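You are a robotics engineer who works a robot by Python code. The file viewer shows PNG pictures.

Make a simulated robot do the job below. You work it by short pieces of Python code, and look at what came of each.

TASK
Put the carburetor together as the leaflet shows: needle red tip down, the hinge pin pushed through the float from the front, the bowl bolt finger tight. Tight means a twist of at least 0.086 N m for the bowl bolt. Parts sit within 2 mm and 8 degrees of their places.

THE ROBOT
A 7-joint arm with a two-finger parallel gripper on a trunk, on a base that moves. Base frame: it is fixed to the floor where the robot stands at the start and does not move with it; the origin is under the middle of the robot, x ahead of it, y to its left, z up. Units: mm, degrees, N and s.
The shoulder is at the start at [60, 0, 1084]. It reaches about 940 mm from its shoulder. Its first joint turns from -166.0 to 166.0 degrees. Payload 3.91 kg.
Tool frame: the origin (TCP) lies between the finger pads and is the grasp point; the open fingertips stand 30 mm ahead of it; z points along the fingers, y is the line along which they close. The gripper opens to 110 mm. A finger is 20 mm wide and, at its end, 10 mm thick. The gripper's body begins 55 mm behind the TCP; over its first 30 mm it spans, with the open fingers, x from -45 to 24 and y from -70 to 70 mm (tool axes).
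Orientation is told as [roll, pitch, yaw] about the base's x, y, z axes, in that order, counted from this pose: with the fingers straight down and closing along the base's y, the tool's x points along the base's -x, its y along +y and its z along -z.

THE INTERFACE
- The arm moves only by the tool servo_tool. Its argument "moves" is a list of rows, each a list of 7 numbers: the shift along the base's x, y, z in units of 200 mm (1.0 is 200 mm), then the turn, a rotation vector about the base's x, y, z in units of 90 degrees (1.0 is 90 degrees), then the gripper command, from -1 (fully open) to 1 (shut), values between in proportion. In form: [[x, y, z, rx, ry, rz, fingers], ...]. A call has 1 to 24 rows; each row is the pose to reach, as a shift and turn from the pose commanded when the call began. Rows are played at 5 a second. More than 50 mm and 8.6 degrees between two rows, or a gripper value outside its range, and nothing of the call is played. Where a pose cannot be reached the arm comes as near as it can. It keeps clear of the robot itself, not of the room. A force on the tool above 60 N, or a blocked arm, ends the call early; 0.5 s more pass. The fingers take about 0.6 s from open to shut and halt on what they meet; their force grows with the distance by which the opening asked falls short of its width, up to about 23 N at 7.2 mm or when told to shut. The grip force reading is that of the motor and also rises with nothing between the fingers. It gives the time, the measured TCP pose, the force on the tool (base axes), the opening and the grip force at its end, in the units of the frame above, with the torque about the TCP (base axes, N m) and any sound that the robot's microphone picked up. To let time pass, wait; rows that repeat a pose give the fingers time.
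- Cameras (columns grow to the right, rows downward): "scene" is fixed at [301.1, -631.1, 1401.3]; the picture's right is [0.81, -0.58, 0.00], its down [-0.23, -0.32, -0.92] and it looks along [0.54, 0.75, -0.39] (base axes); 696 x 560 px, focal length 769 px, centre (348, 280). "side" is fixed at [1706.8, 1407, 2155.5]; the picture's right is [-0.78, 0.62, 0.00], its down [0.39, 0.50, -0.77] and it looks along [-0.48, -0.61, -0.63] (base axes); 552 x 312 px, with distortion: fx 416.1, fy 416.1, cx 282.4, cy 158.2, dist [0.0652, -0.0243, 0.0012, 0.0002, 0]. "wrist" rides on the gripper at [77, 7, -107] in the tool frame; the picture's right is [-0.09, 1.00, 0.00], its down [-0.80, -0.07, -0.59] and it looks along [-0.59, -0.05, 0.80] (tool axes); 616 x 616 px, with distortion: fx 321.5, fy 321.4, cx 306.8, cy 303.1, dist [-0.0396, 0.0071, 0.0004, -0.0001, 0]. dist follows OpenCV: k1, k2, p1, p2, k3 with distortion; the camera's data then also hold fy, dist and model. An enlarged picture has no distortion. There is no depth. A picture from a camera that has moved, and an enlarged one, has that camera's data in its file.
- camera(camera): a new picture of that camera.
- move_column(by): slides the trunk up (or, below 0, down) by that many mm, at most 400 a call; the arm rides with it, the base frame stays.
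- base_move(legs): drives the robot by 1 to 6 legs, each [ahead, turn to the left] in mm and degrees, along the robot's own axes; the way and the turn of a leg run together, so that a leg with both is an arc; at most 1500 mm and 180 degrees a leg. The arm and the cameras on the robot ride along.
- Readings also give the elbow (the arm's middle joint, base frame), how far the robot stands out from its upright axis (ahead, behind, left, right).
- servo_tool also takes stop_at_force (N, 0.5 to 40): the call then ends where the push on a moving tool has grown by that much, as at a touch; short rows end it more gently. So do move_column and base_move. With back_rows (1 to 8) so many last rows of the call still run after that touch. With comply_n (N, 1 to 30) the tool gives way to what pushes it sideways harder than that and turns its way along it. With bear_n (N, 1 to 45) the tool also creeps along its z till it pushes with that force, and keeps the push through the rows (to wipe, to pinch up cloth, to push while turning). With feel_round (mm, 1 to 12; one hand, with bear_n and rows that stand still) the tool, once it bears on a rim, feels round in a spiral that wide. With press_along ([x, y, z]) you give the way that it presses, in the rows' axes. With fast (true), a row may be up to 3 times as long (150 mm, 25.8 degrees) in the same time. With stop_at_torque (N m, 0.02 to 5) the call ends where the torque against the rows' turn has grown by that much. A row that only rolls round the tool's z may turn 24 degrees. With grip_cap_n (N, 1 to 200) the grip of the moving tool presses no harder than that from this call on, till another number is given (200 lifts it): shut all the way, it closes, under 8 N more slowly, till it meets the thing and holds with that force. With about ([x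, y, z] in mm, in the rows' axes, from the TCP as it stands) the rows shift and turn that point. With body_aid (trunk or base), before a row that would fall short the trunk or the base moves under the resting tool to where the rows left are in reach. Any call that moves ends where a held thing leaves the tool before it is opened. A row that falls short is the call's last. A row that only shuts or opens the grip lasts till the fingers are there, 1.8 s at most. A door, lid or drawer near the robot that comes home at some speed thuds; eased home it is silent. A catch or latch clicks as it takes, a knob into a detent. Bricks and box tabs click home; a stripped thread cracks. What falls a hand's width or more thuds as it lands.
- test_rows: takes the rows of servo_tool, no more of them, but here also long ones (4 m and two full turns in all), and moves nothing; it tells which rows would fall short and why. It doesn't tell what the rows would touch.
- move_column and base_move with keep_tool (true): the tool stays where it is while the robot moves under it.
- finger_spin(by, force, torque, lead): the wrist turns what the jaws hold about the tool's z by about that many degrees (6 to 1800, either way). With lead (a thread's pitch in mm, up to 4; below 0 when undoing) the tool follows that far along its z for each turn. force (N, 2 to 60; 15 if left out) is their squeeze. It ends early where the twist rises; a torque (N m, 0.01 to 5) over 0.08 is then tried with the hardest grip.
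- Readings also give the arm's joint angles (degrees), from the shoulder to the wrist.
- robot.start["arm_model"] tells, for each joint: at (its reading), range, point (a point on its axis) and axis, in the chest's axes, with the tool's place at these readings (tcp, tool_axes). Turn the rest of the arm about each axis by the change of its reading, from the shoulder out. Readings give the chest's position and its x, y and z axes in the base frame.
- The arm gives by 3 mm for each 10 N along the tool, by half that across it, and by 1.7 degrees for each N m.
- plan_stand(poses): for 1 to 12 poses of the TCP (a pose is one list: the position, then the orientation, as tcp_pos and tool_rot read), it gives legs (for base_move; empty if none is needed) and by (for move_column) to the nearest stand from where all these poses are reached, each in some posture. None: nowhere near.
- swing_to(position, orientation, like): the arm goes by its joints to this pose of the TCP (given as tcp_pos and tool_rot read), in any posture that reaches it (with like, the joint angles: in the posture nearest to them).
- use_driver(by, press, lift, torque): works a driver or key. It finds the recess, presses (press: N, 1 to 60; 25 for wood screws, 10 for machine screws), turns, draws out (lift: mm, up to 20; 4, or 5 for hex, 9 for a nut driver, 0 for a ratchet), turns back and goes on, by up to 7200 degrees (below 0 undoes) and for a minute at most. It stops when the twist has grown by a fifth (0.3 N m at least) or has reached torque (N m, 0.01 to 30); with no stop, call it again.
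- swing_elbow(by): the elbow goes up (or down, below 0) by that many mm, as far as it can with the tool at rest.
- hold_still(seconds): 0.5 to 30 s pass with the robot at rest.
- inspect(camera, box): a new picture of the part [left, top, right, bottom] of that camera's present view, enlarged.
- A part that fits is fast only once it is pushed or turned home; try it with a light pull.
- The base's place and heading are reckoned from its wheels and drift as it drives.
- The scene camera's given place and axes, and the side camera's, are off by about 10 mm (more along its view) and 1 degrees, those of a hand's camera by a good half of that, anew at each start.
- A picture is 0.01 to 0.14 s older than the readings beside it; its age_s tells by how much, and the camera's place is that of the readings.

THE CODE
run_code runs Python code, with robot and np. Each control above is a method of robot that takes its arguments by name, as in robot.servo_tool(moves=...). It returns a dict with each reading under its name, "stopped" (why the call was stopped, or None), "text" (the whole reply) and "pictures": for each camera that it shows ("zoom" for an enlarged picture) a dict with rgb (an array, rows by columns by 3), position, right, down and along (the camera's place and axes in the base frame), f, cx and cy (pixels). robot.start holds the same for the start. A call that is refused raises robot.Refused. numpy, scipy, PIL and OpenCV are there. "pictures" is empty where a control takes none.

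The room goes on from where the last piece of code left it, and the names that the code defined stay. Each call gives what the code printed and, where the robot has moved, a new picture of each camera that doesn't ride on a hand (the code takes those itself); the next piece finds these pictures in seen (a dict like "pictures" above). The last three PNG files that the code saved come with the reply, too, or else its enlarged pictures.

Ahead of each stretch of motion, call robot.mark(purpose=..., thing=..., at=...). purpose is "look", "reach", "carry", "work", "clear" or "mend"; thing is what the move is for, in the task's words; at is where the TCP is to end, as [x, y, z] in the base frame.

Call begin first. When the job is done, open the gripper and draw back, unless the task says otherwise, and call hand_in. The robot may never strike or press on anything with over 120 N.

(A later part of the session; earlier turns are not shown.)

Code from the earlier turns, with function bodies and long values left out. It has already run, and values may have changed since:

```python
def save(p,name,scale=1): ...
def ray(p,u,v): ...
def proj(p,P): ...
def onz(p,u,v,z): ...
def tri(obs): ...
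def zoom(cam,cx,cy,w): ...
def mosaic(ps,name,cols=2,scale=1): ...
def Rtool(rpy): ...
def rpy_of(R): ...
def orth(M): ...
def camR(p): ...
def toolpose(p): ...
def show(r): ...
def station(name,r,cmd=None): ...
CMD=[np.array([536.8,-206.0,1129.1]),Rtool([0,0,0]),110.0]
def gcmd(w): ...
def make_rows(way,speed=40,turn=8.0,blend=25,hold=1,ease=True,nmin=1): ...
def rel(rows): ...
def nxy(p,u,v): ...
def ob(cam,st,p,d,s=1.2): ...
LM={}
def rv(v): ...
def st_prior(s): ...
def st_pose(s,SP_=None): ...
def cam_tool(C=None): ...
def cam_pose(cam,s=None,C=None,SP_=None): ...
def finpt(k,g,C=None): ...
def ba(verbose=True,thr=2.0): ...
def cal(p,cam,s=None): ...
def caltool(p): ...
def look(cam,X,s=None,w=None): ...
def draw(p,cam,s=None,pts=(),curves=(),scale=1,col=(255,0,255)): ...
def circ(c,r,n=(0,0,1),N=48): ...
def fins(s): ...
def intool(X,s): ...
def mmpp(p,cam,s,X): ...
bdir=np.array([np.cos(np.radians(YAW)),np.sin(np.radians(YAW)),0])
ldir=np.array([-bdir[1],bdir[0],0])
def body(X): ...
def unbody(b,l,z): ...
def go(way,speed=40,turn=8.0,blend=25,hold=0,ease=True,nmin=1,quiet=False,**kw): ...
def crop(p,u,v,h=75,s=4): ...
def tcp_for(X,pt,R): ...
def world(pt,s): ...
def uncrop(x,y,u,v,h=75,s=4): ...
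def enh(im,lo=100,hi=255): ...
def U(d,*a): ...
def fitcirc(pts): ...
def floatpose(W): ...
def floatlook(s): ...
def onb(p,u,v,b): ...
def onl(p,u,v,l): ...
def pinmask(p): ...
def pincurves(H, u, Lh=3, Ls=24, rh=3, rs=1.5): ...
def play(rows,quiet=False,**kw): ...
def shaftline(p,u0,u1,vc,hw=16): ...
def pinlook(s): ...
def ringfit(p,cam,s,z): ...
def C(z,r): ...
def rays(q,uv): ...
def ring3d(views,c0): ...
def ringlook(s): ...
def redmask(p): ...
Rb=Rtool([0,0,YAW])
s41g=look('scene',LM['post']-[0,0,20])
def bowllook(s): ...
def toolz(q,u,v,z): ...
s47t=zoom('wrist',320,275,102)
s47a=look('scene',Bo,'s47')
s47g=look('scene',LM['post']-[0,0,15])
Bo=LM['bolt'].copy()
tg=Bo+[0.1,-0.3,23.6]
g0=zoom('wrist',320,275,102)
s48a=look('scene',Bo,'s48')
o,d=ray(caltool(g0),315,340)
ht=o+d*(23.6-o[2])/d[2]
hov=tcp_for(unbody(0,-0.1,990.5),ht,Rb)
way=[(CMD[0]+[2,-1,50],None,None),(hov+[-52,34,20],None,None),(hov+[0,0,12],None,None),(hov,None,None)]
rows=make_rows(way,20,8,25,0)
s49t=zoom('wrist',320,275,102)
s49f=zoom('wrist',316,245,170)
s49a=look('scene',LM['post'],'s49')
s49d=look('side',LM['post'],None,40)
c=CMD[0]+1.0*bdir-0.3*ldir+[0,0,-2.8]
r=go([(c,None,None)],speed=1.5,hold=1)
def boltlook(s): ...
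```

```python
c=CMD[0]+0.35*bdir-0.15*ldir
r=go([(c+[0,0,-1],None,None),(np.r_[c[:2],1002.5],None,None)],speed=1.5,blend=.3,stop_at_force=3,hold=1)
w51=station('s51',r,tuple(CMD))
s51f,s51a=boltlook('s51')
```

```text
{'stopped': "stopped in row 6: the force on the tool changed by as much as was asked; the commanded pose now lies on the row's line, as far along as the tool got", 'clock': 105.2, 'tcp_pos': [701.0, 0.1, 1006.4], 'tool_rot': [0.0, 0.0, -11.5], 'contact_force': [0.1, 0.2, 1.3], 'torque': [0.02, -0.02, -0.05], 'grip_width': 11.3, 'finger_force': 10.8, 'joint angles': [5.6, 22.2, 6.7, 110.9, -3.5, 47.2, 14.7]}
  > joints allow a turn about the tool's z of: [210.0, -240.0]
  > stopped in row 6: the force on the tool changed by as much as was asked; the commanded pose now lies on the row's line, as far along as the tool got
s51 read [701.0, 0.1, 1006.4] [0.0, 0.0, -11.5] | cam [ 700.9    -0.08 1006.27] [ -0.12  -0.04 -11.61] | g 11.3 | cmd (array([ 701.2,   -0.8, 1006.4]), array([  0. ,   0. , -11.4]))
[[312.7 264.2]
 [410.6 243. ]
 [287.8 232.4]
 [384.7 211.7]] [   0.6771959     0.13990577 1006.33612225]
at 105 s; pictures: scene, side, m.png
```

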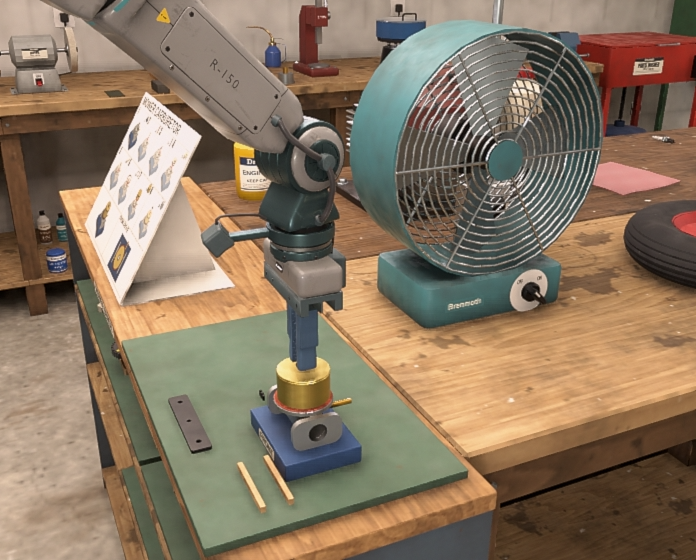

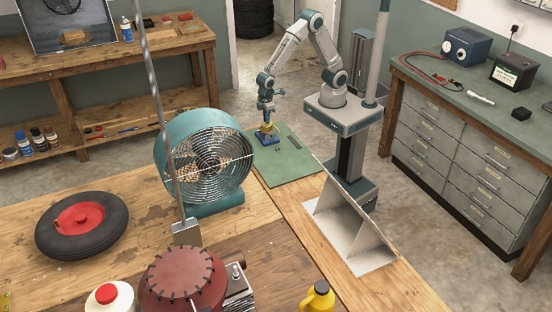

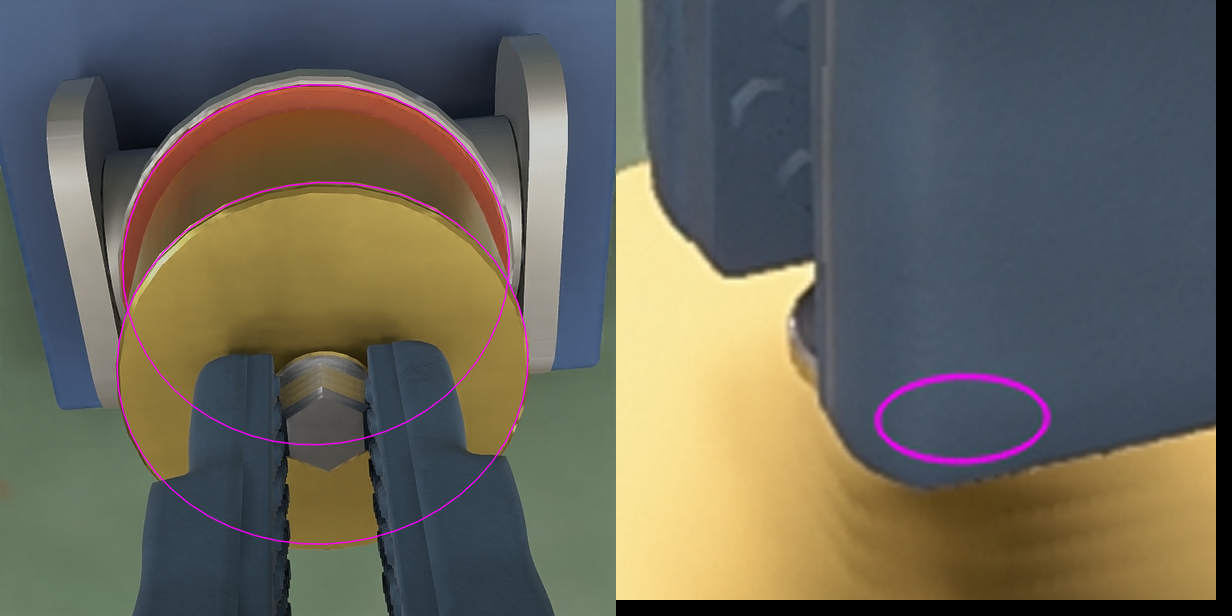

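```python
robot.mark(purpose='work',thing='bowl bolt',at=[700.4,0,1002.5])
r=robot.finger_spin(by=1800,force=15,torque=0.13,lead=1.0); print(r['text'])
w52=station('s52',r,None)
s52a=look('scene',LM['post']); s52t=zoom('wrist',320,275,102); s52d=look('side',LM['post'],None,40)
mosaic([s52a,s52t,s52d],'m.png')
```

```text
clock: 159.5
tcp_pos: [700.6, -0.3, 1002.0]
tool_rot: [-0.3, 0.6, -145.2]
contact_force: [-0.4, 0.9, 0.0]
mean force: [-0.41, 0.06, -0.01]
torque: [-0.04, 0.0, 0.0]
grip_width: 19.1
finger_force: 0.1
joint angles: [-30.7, 26.9, -38.9, 111.5, 23.1, 49.0, 124.7]
elbow: [424.9, 80.9, 1412.3]
trunk travel left (down, up): [-529.0, 81.0]
robot x, y, heading: [181.8, 0.0, -0.0]
stands out: [612.0, 250.0, 258.0, 258.0]
chest position: [180.9, -0.8, 1084.3]
chest axes: [[1.0, 0.0018, 0.0], [-0.0018, 1.0, -0.0001], [0.0, 0.0001, 1.0]]
fingers rolled: 1413.0
strokes: 10
stopped: the twist at the wrist rose to the torque asked for
s52 read [700.6, -0.3, 1002.0] [-0.3, 0.6, -145.2] | cam [ 700.05    1.37 1002.77] [  -0.46    0.74 -145.18] | g 19.1 | cmd None
at 160 s; pictures: scene, side, m.png
```

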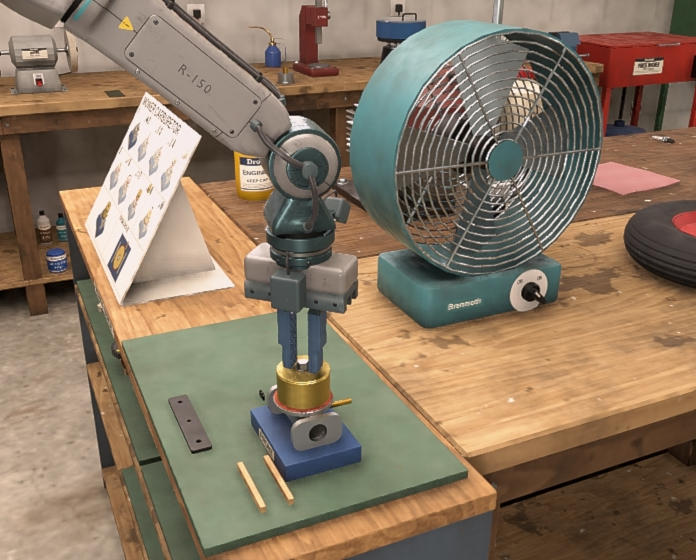

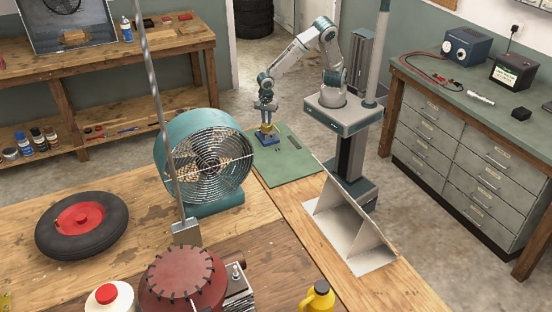

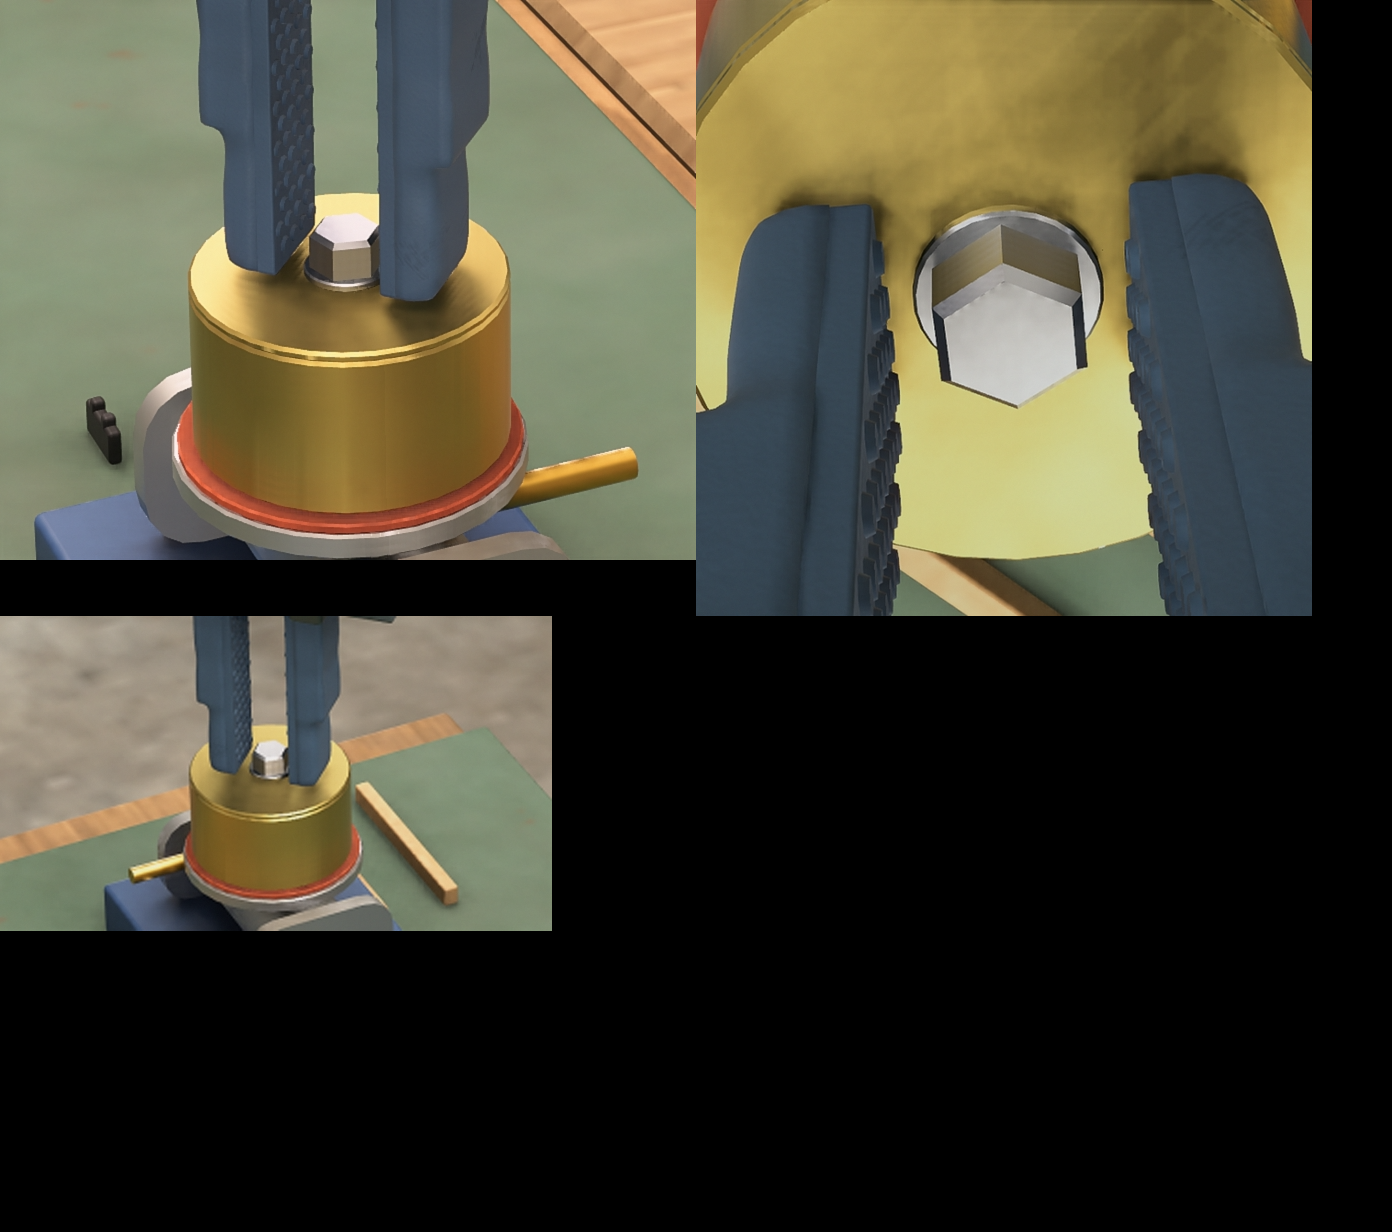

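```python
CMD[0],CMD[1],CMD[2]=st_pose('s52')[0].copy(),st_pose('s52')[1].copy(),19.1
end=CMD[0]+[-45,10,115]
robot.mark(purpose='clear',thing='bowl bolt',at=end.round(1).tolist())
r=go([(CMD[0]+[0,0,40],None,40),(end,None,80)],speed=26,blend=18)
fa=look('scene',LM['post']); fd=look('side',LM['post'],None,40)
im=draw(fa,'scene',curves=[C(978.7,5.9),C(969.9,8),C(935.9,29.5)],scale=2)[340:1120,300:1100]
mosaic([im,crop(fa,347,255,65,6)],'m.png')
fo=zoom('scene',300,410,380); save(fo,'n.png')
```

```text
{'stopped': None, 'clock': 161.3, 'tcp_pos': [655.0, 10.2, 1117.7], 'tool_rot': [-0.4, 0.6, -145.4], 'contact_force': [0.1, -0.1, 0.3], 'torque': [0.04, 0.0, 0.0], 'grip_width': 80.4, 'finger_force': 0.0, 'joint angles': [-41.2, 9.9, -44.7, 111.2, 8.6, 61.7, 138.2]}
  > joints allow a turn about the tool's z of: [90.0, -310.0]
Traceback (most recent call last):
  File "code90", line 8, in <module>
    fo=zoom('scene',300,410,380); save(fo,'n.png')
  File "code3", line 5, in zoom
    return robot.inspect(camera=cam,box=[int(round(cx-w/2)),int(round(cy-h/2)),int(round(cx+w/2)),int(round(cy+h/2))])['pictures']['zoom']
           ~~~~~~~~~~~~~^^^^^^^^^^^^^^^^^^^^^^^^^^^^^^^^^^^^^^^^^^^^^^^^^^^^^^^^^^^^^^^^^^^^^^^^^^^^^^^^^^^^^^^^^^^^^^
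Refused: 563 is not a number from 0 to 560
at 161 s; pictures: scene, side, m.png
```

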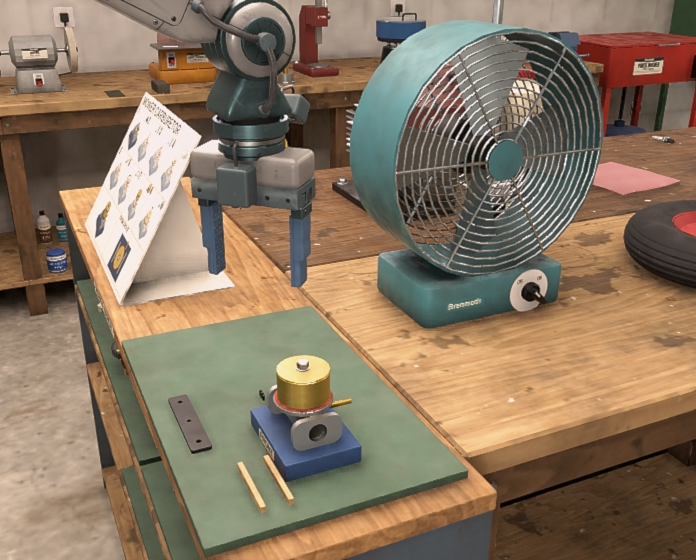

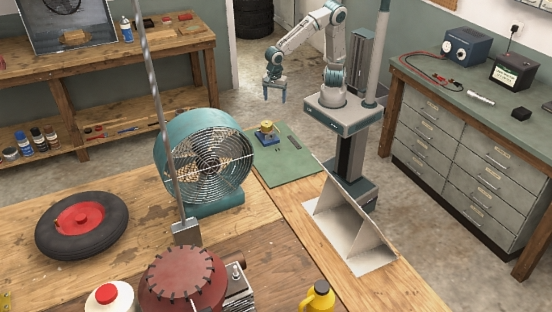

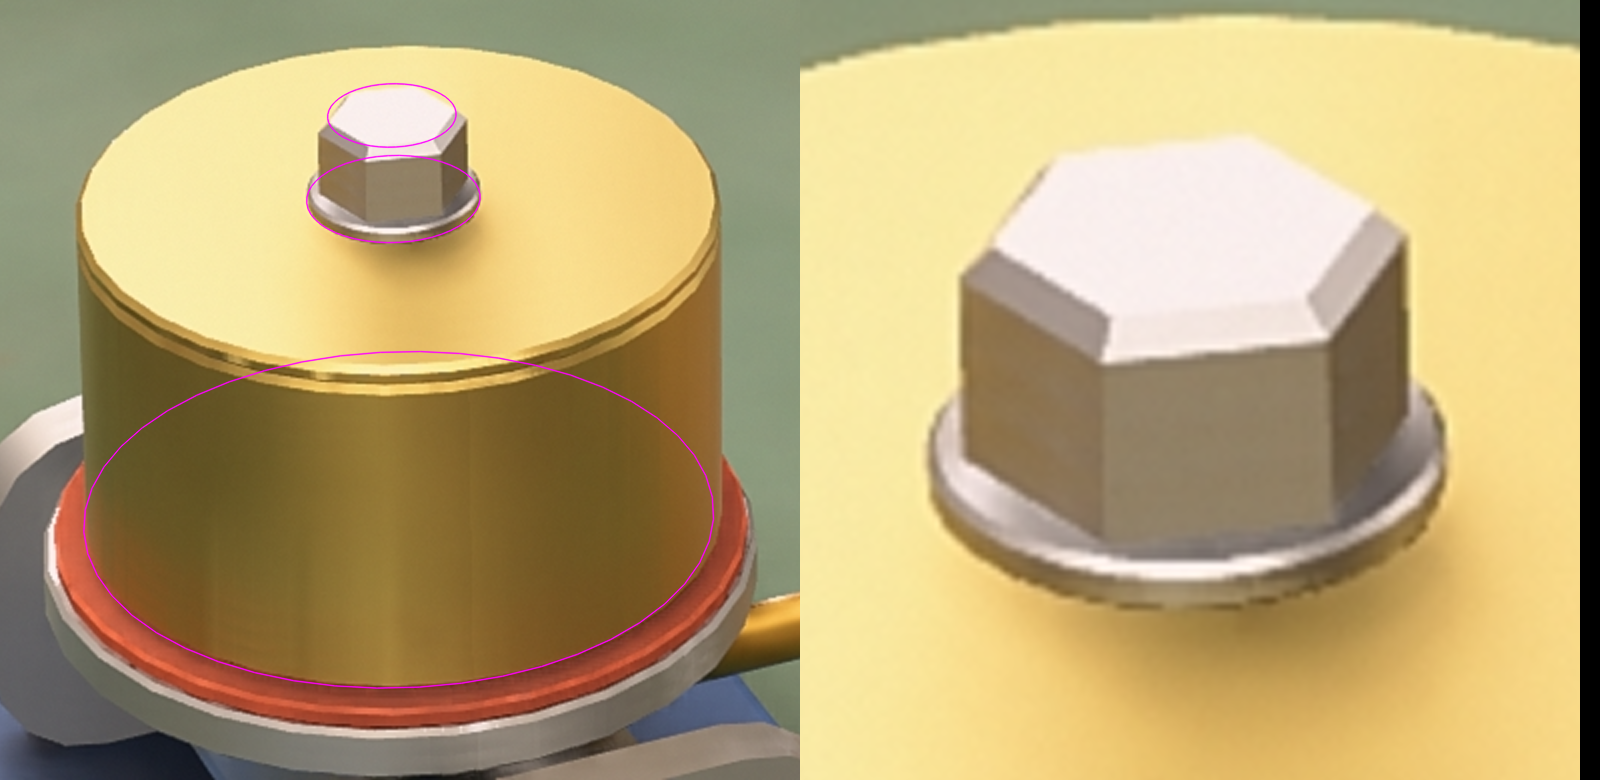

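Request:
hand_in()

```text
Handed in.
```

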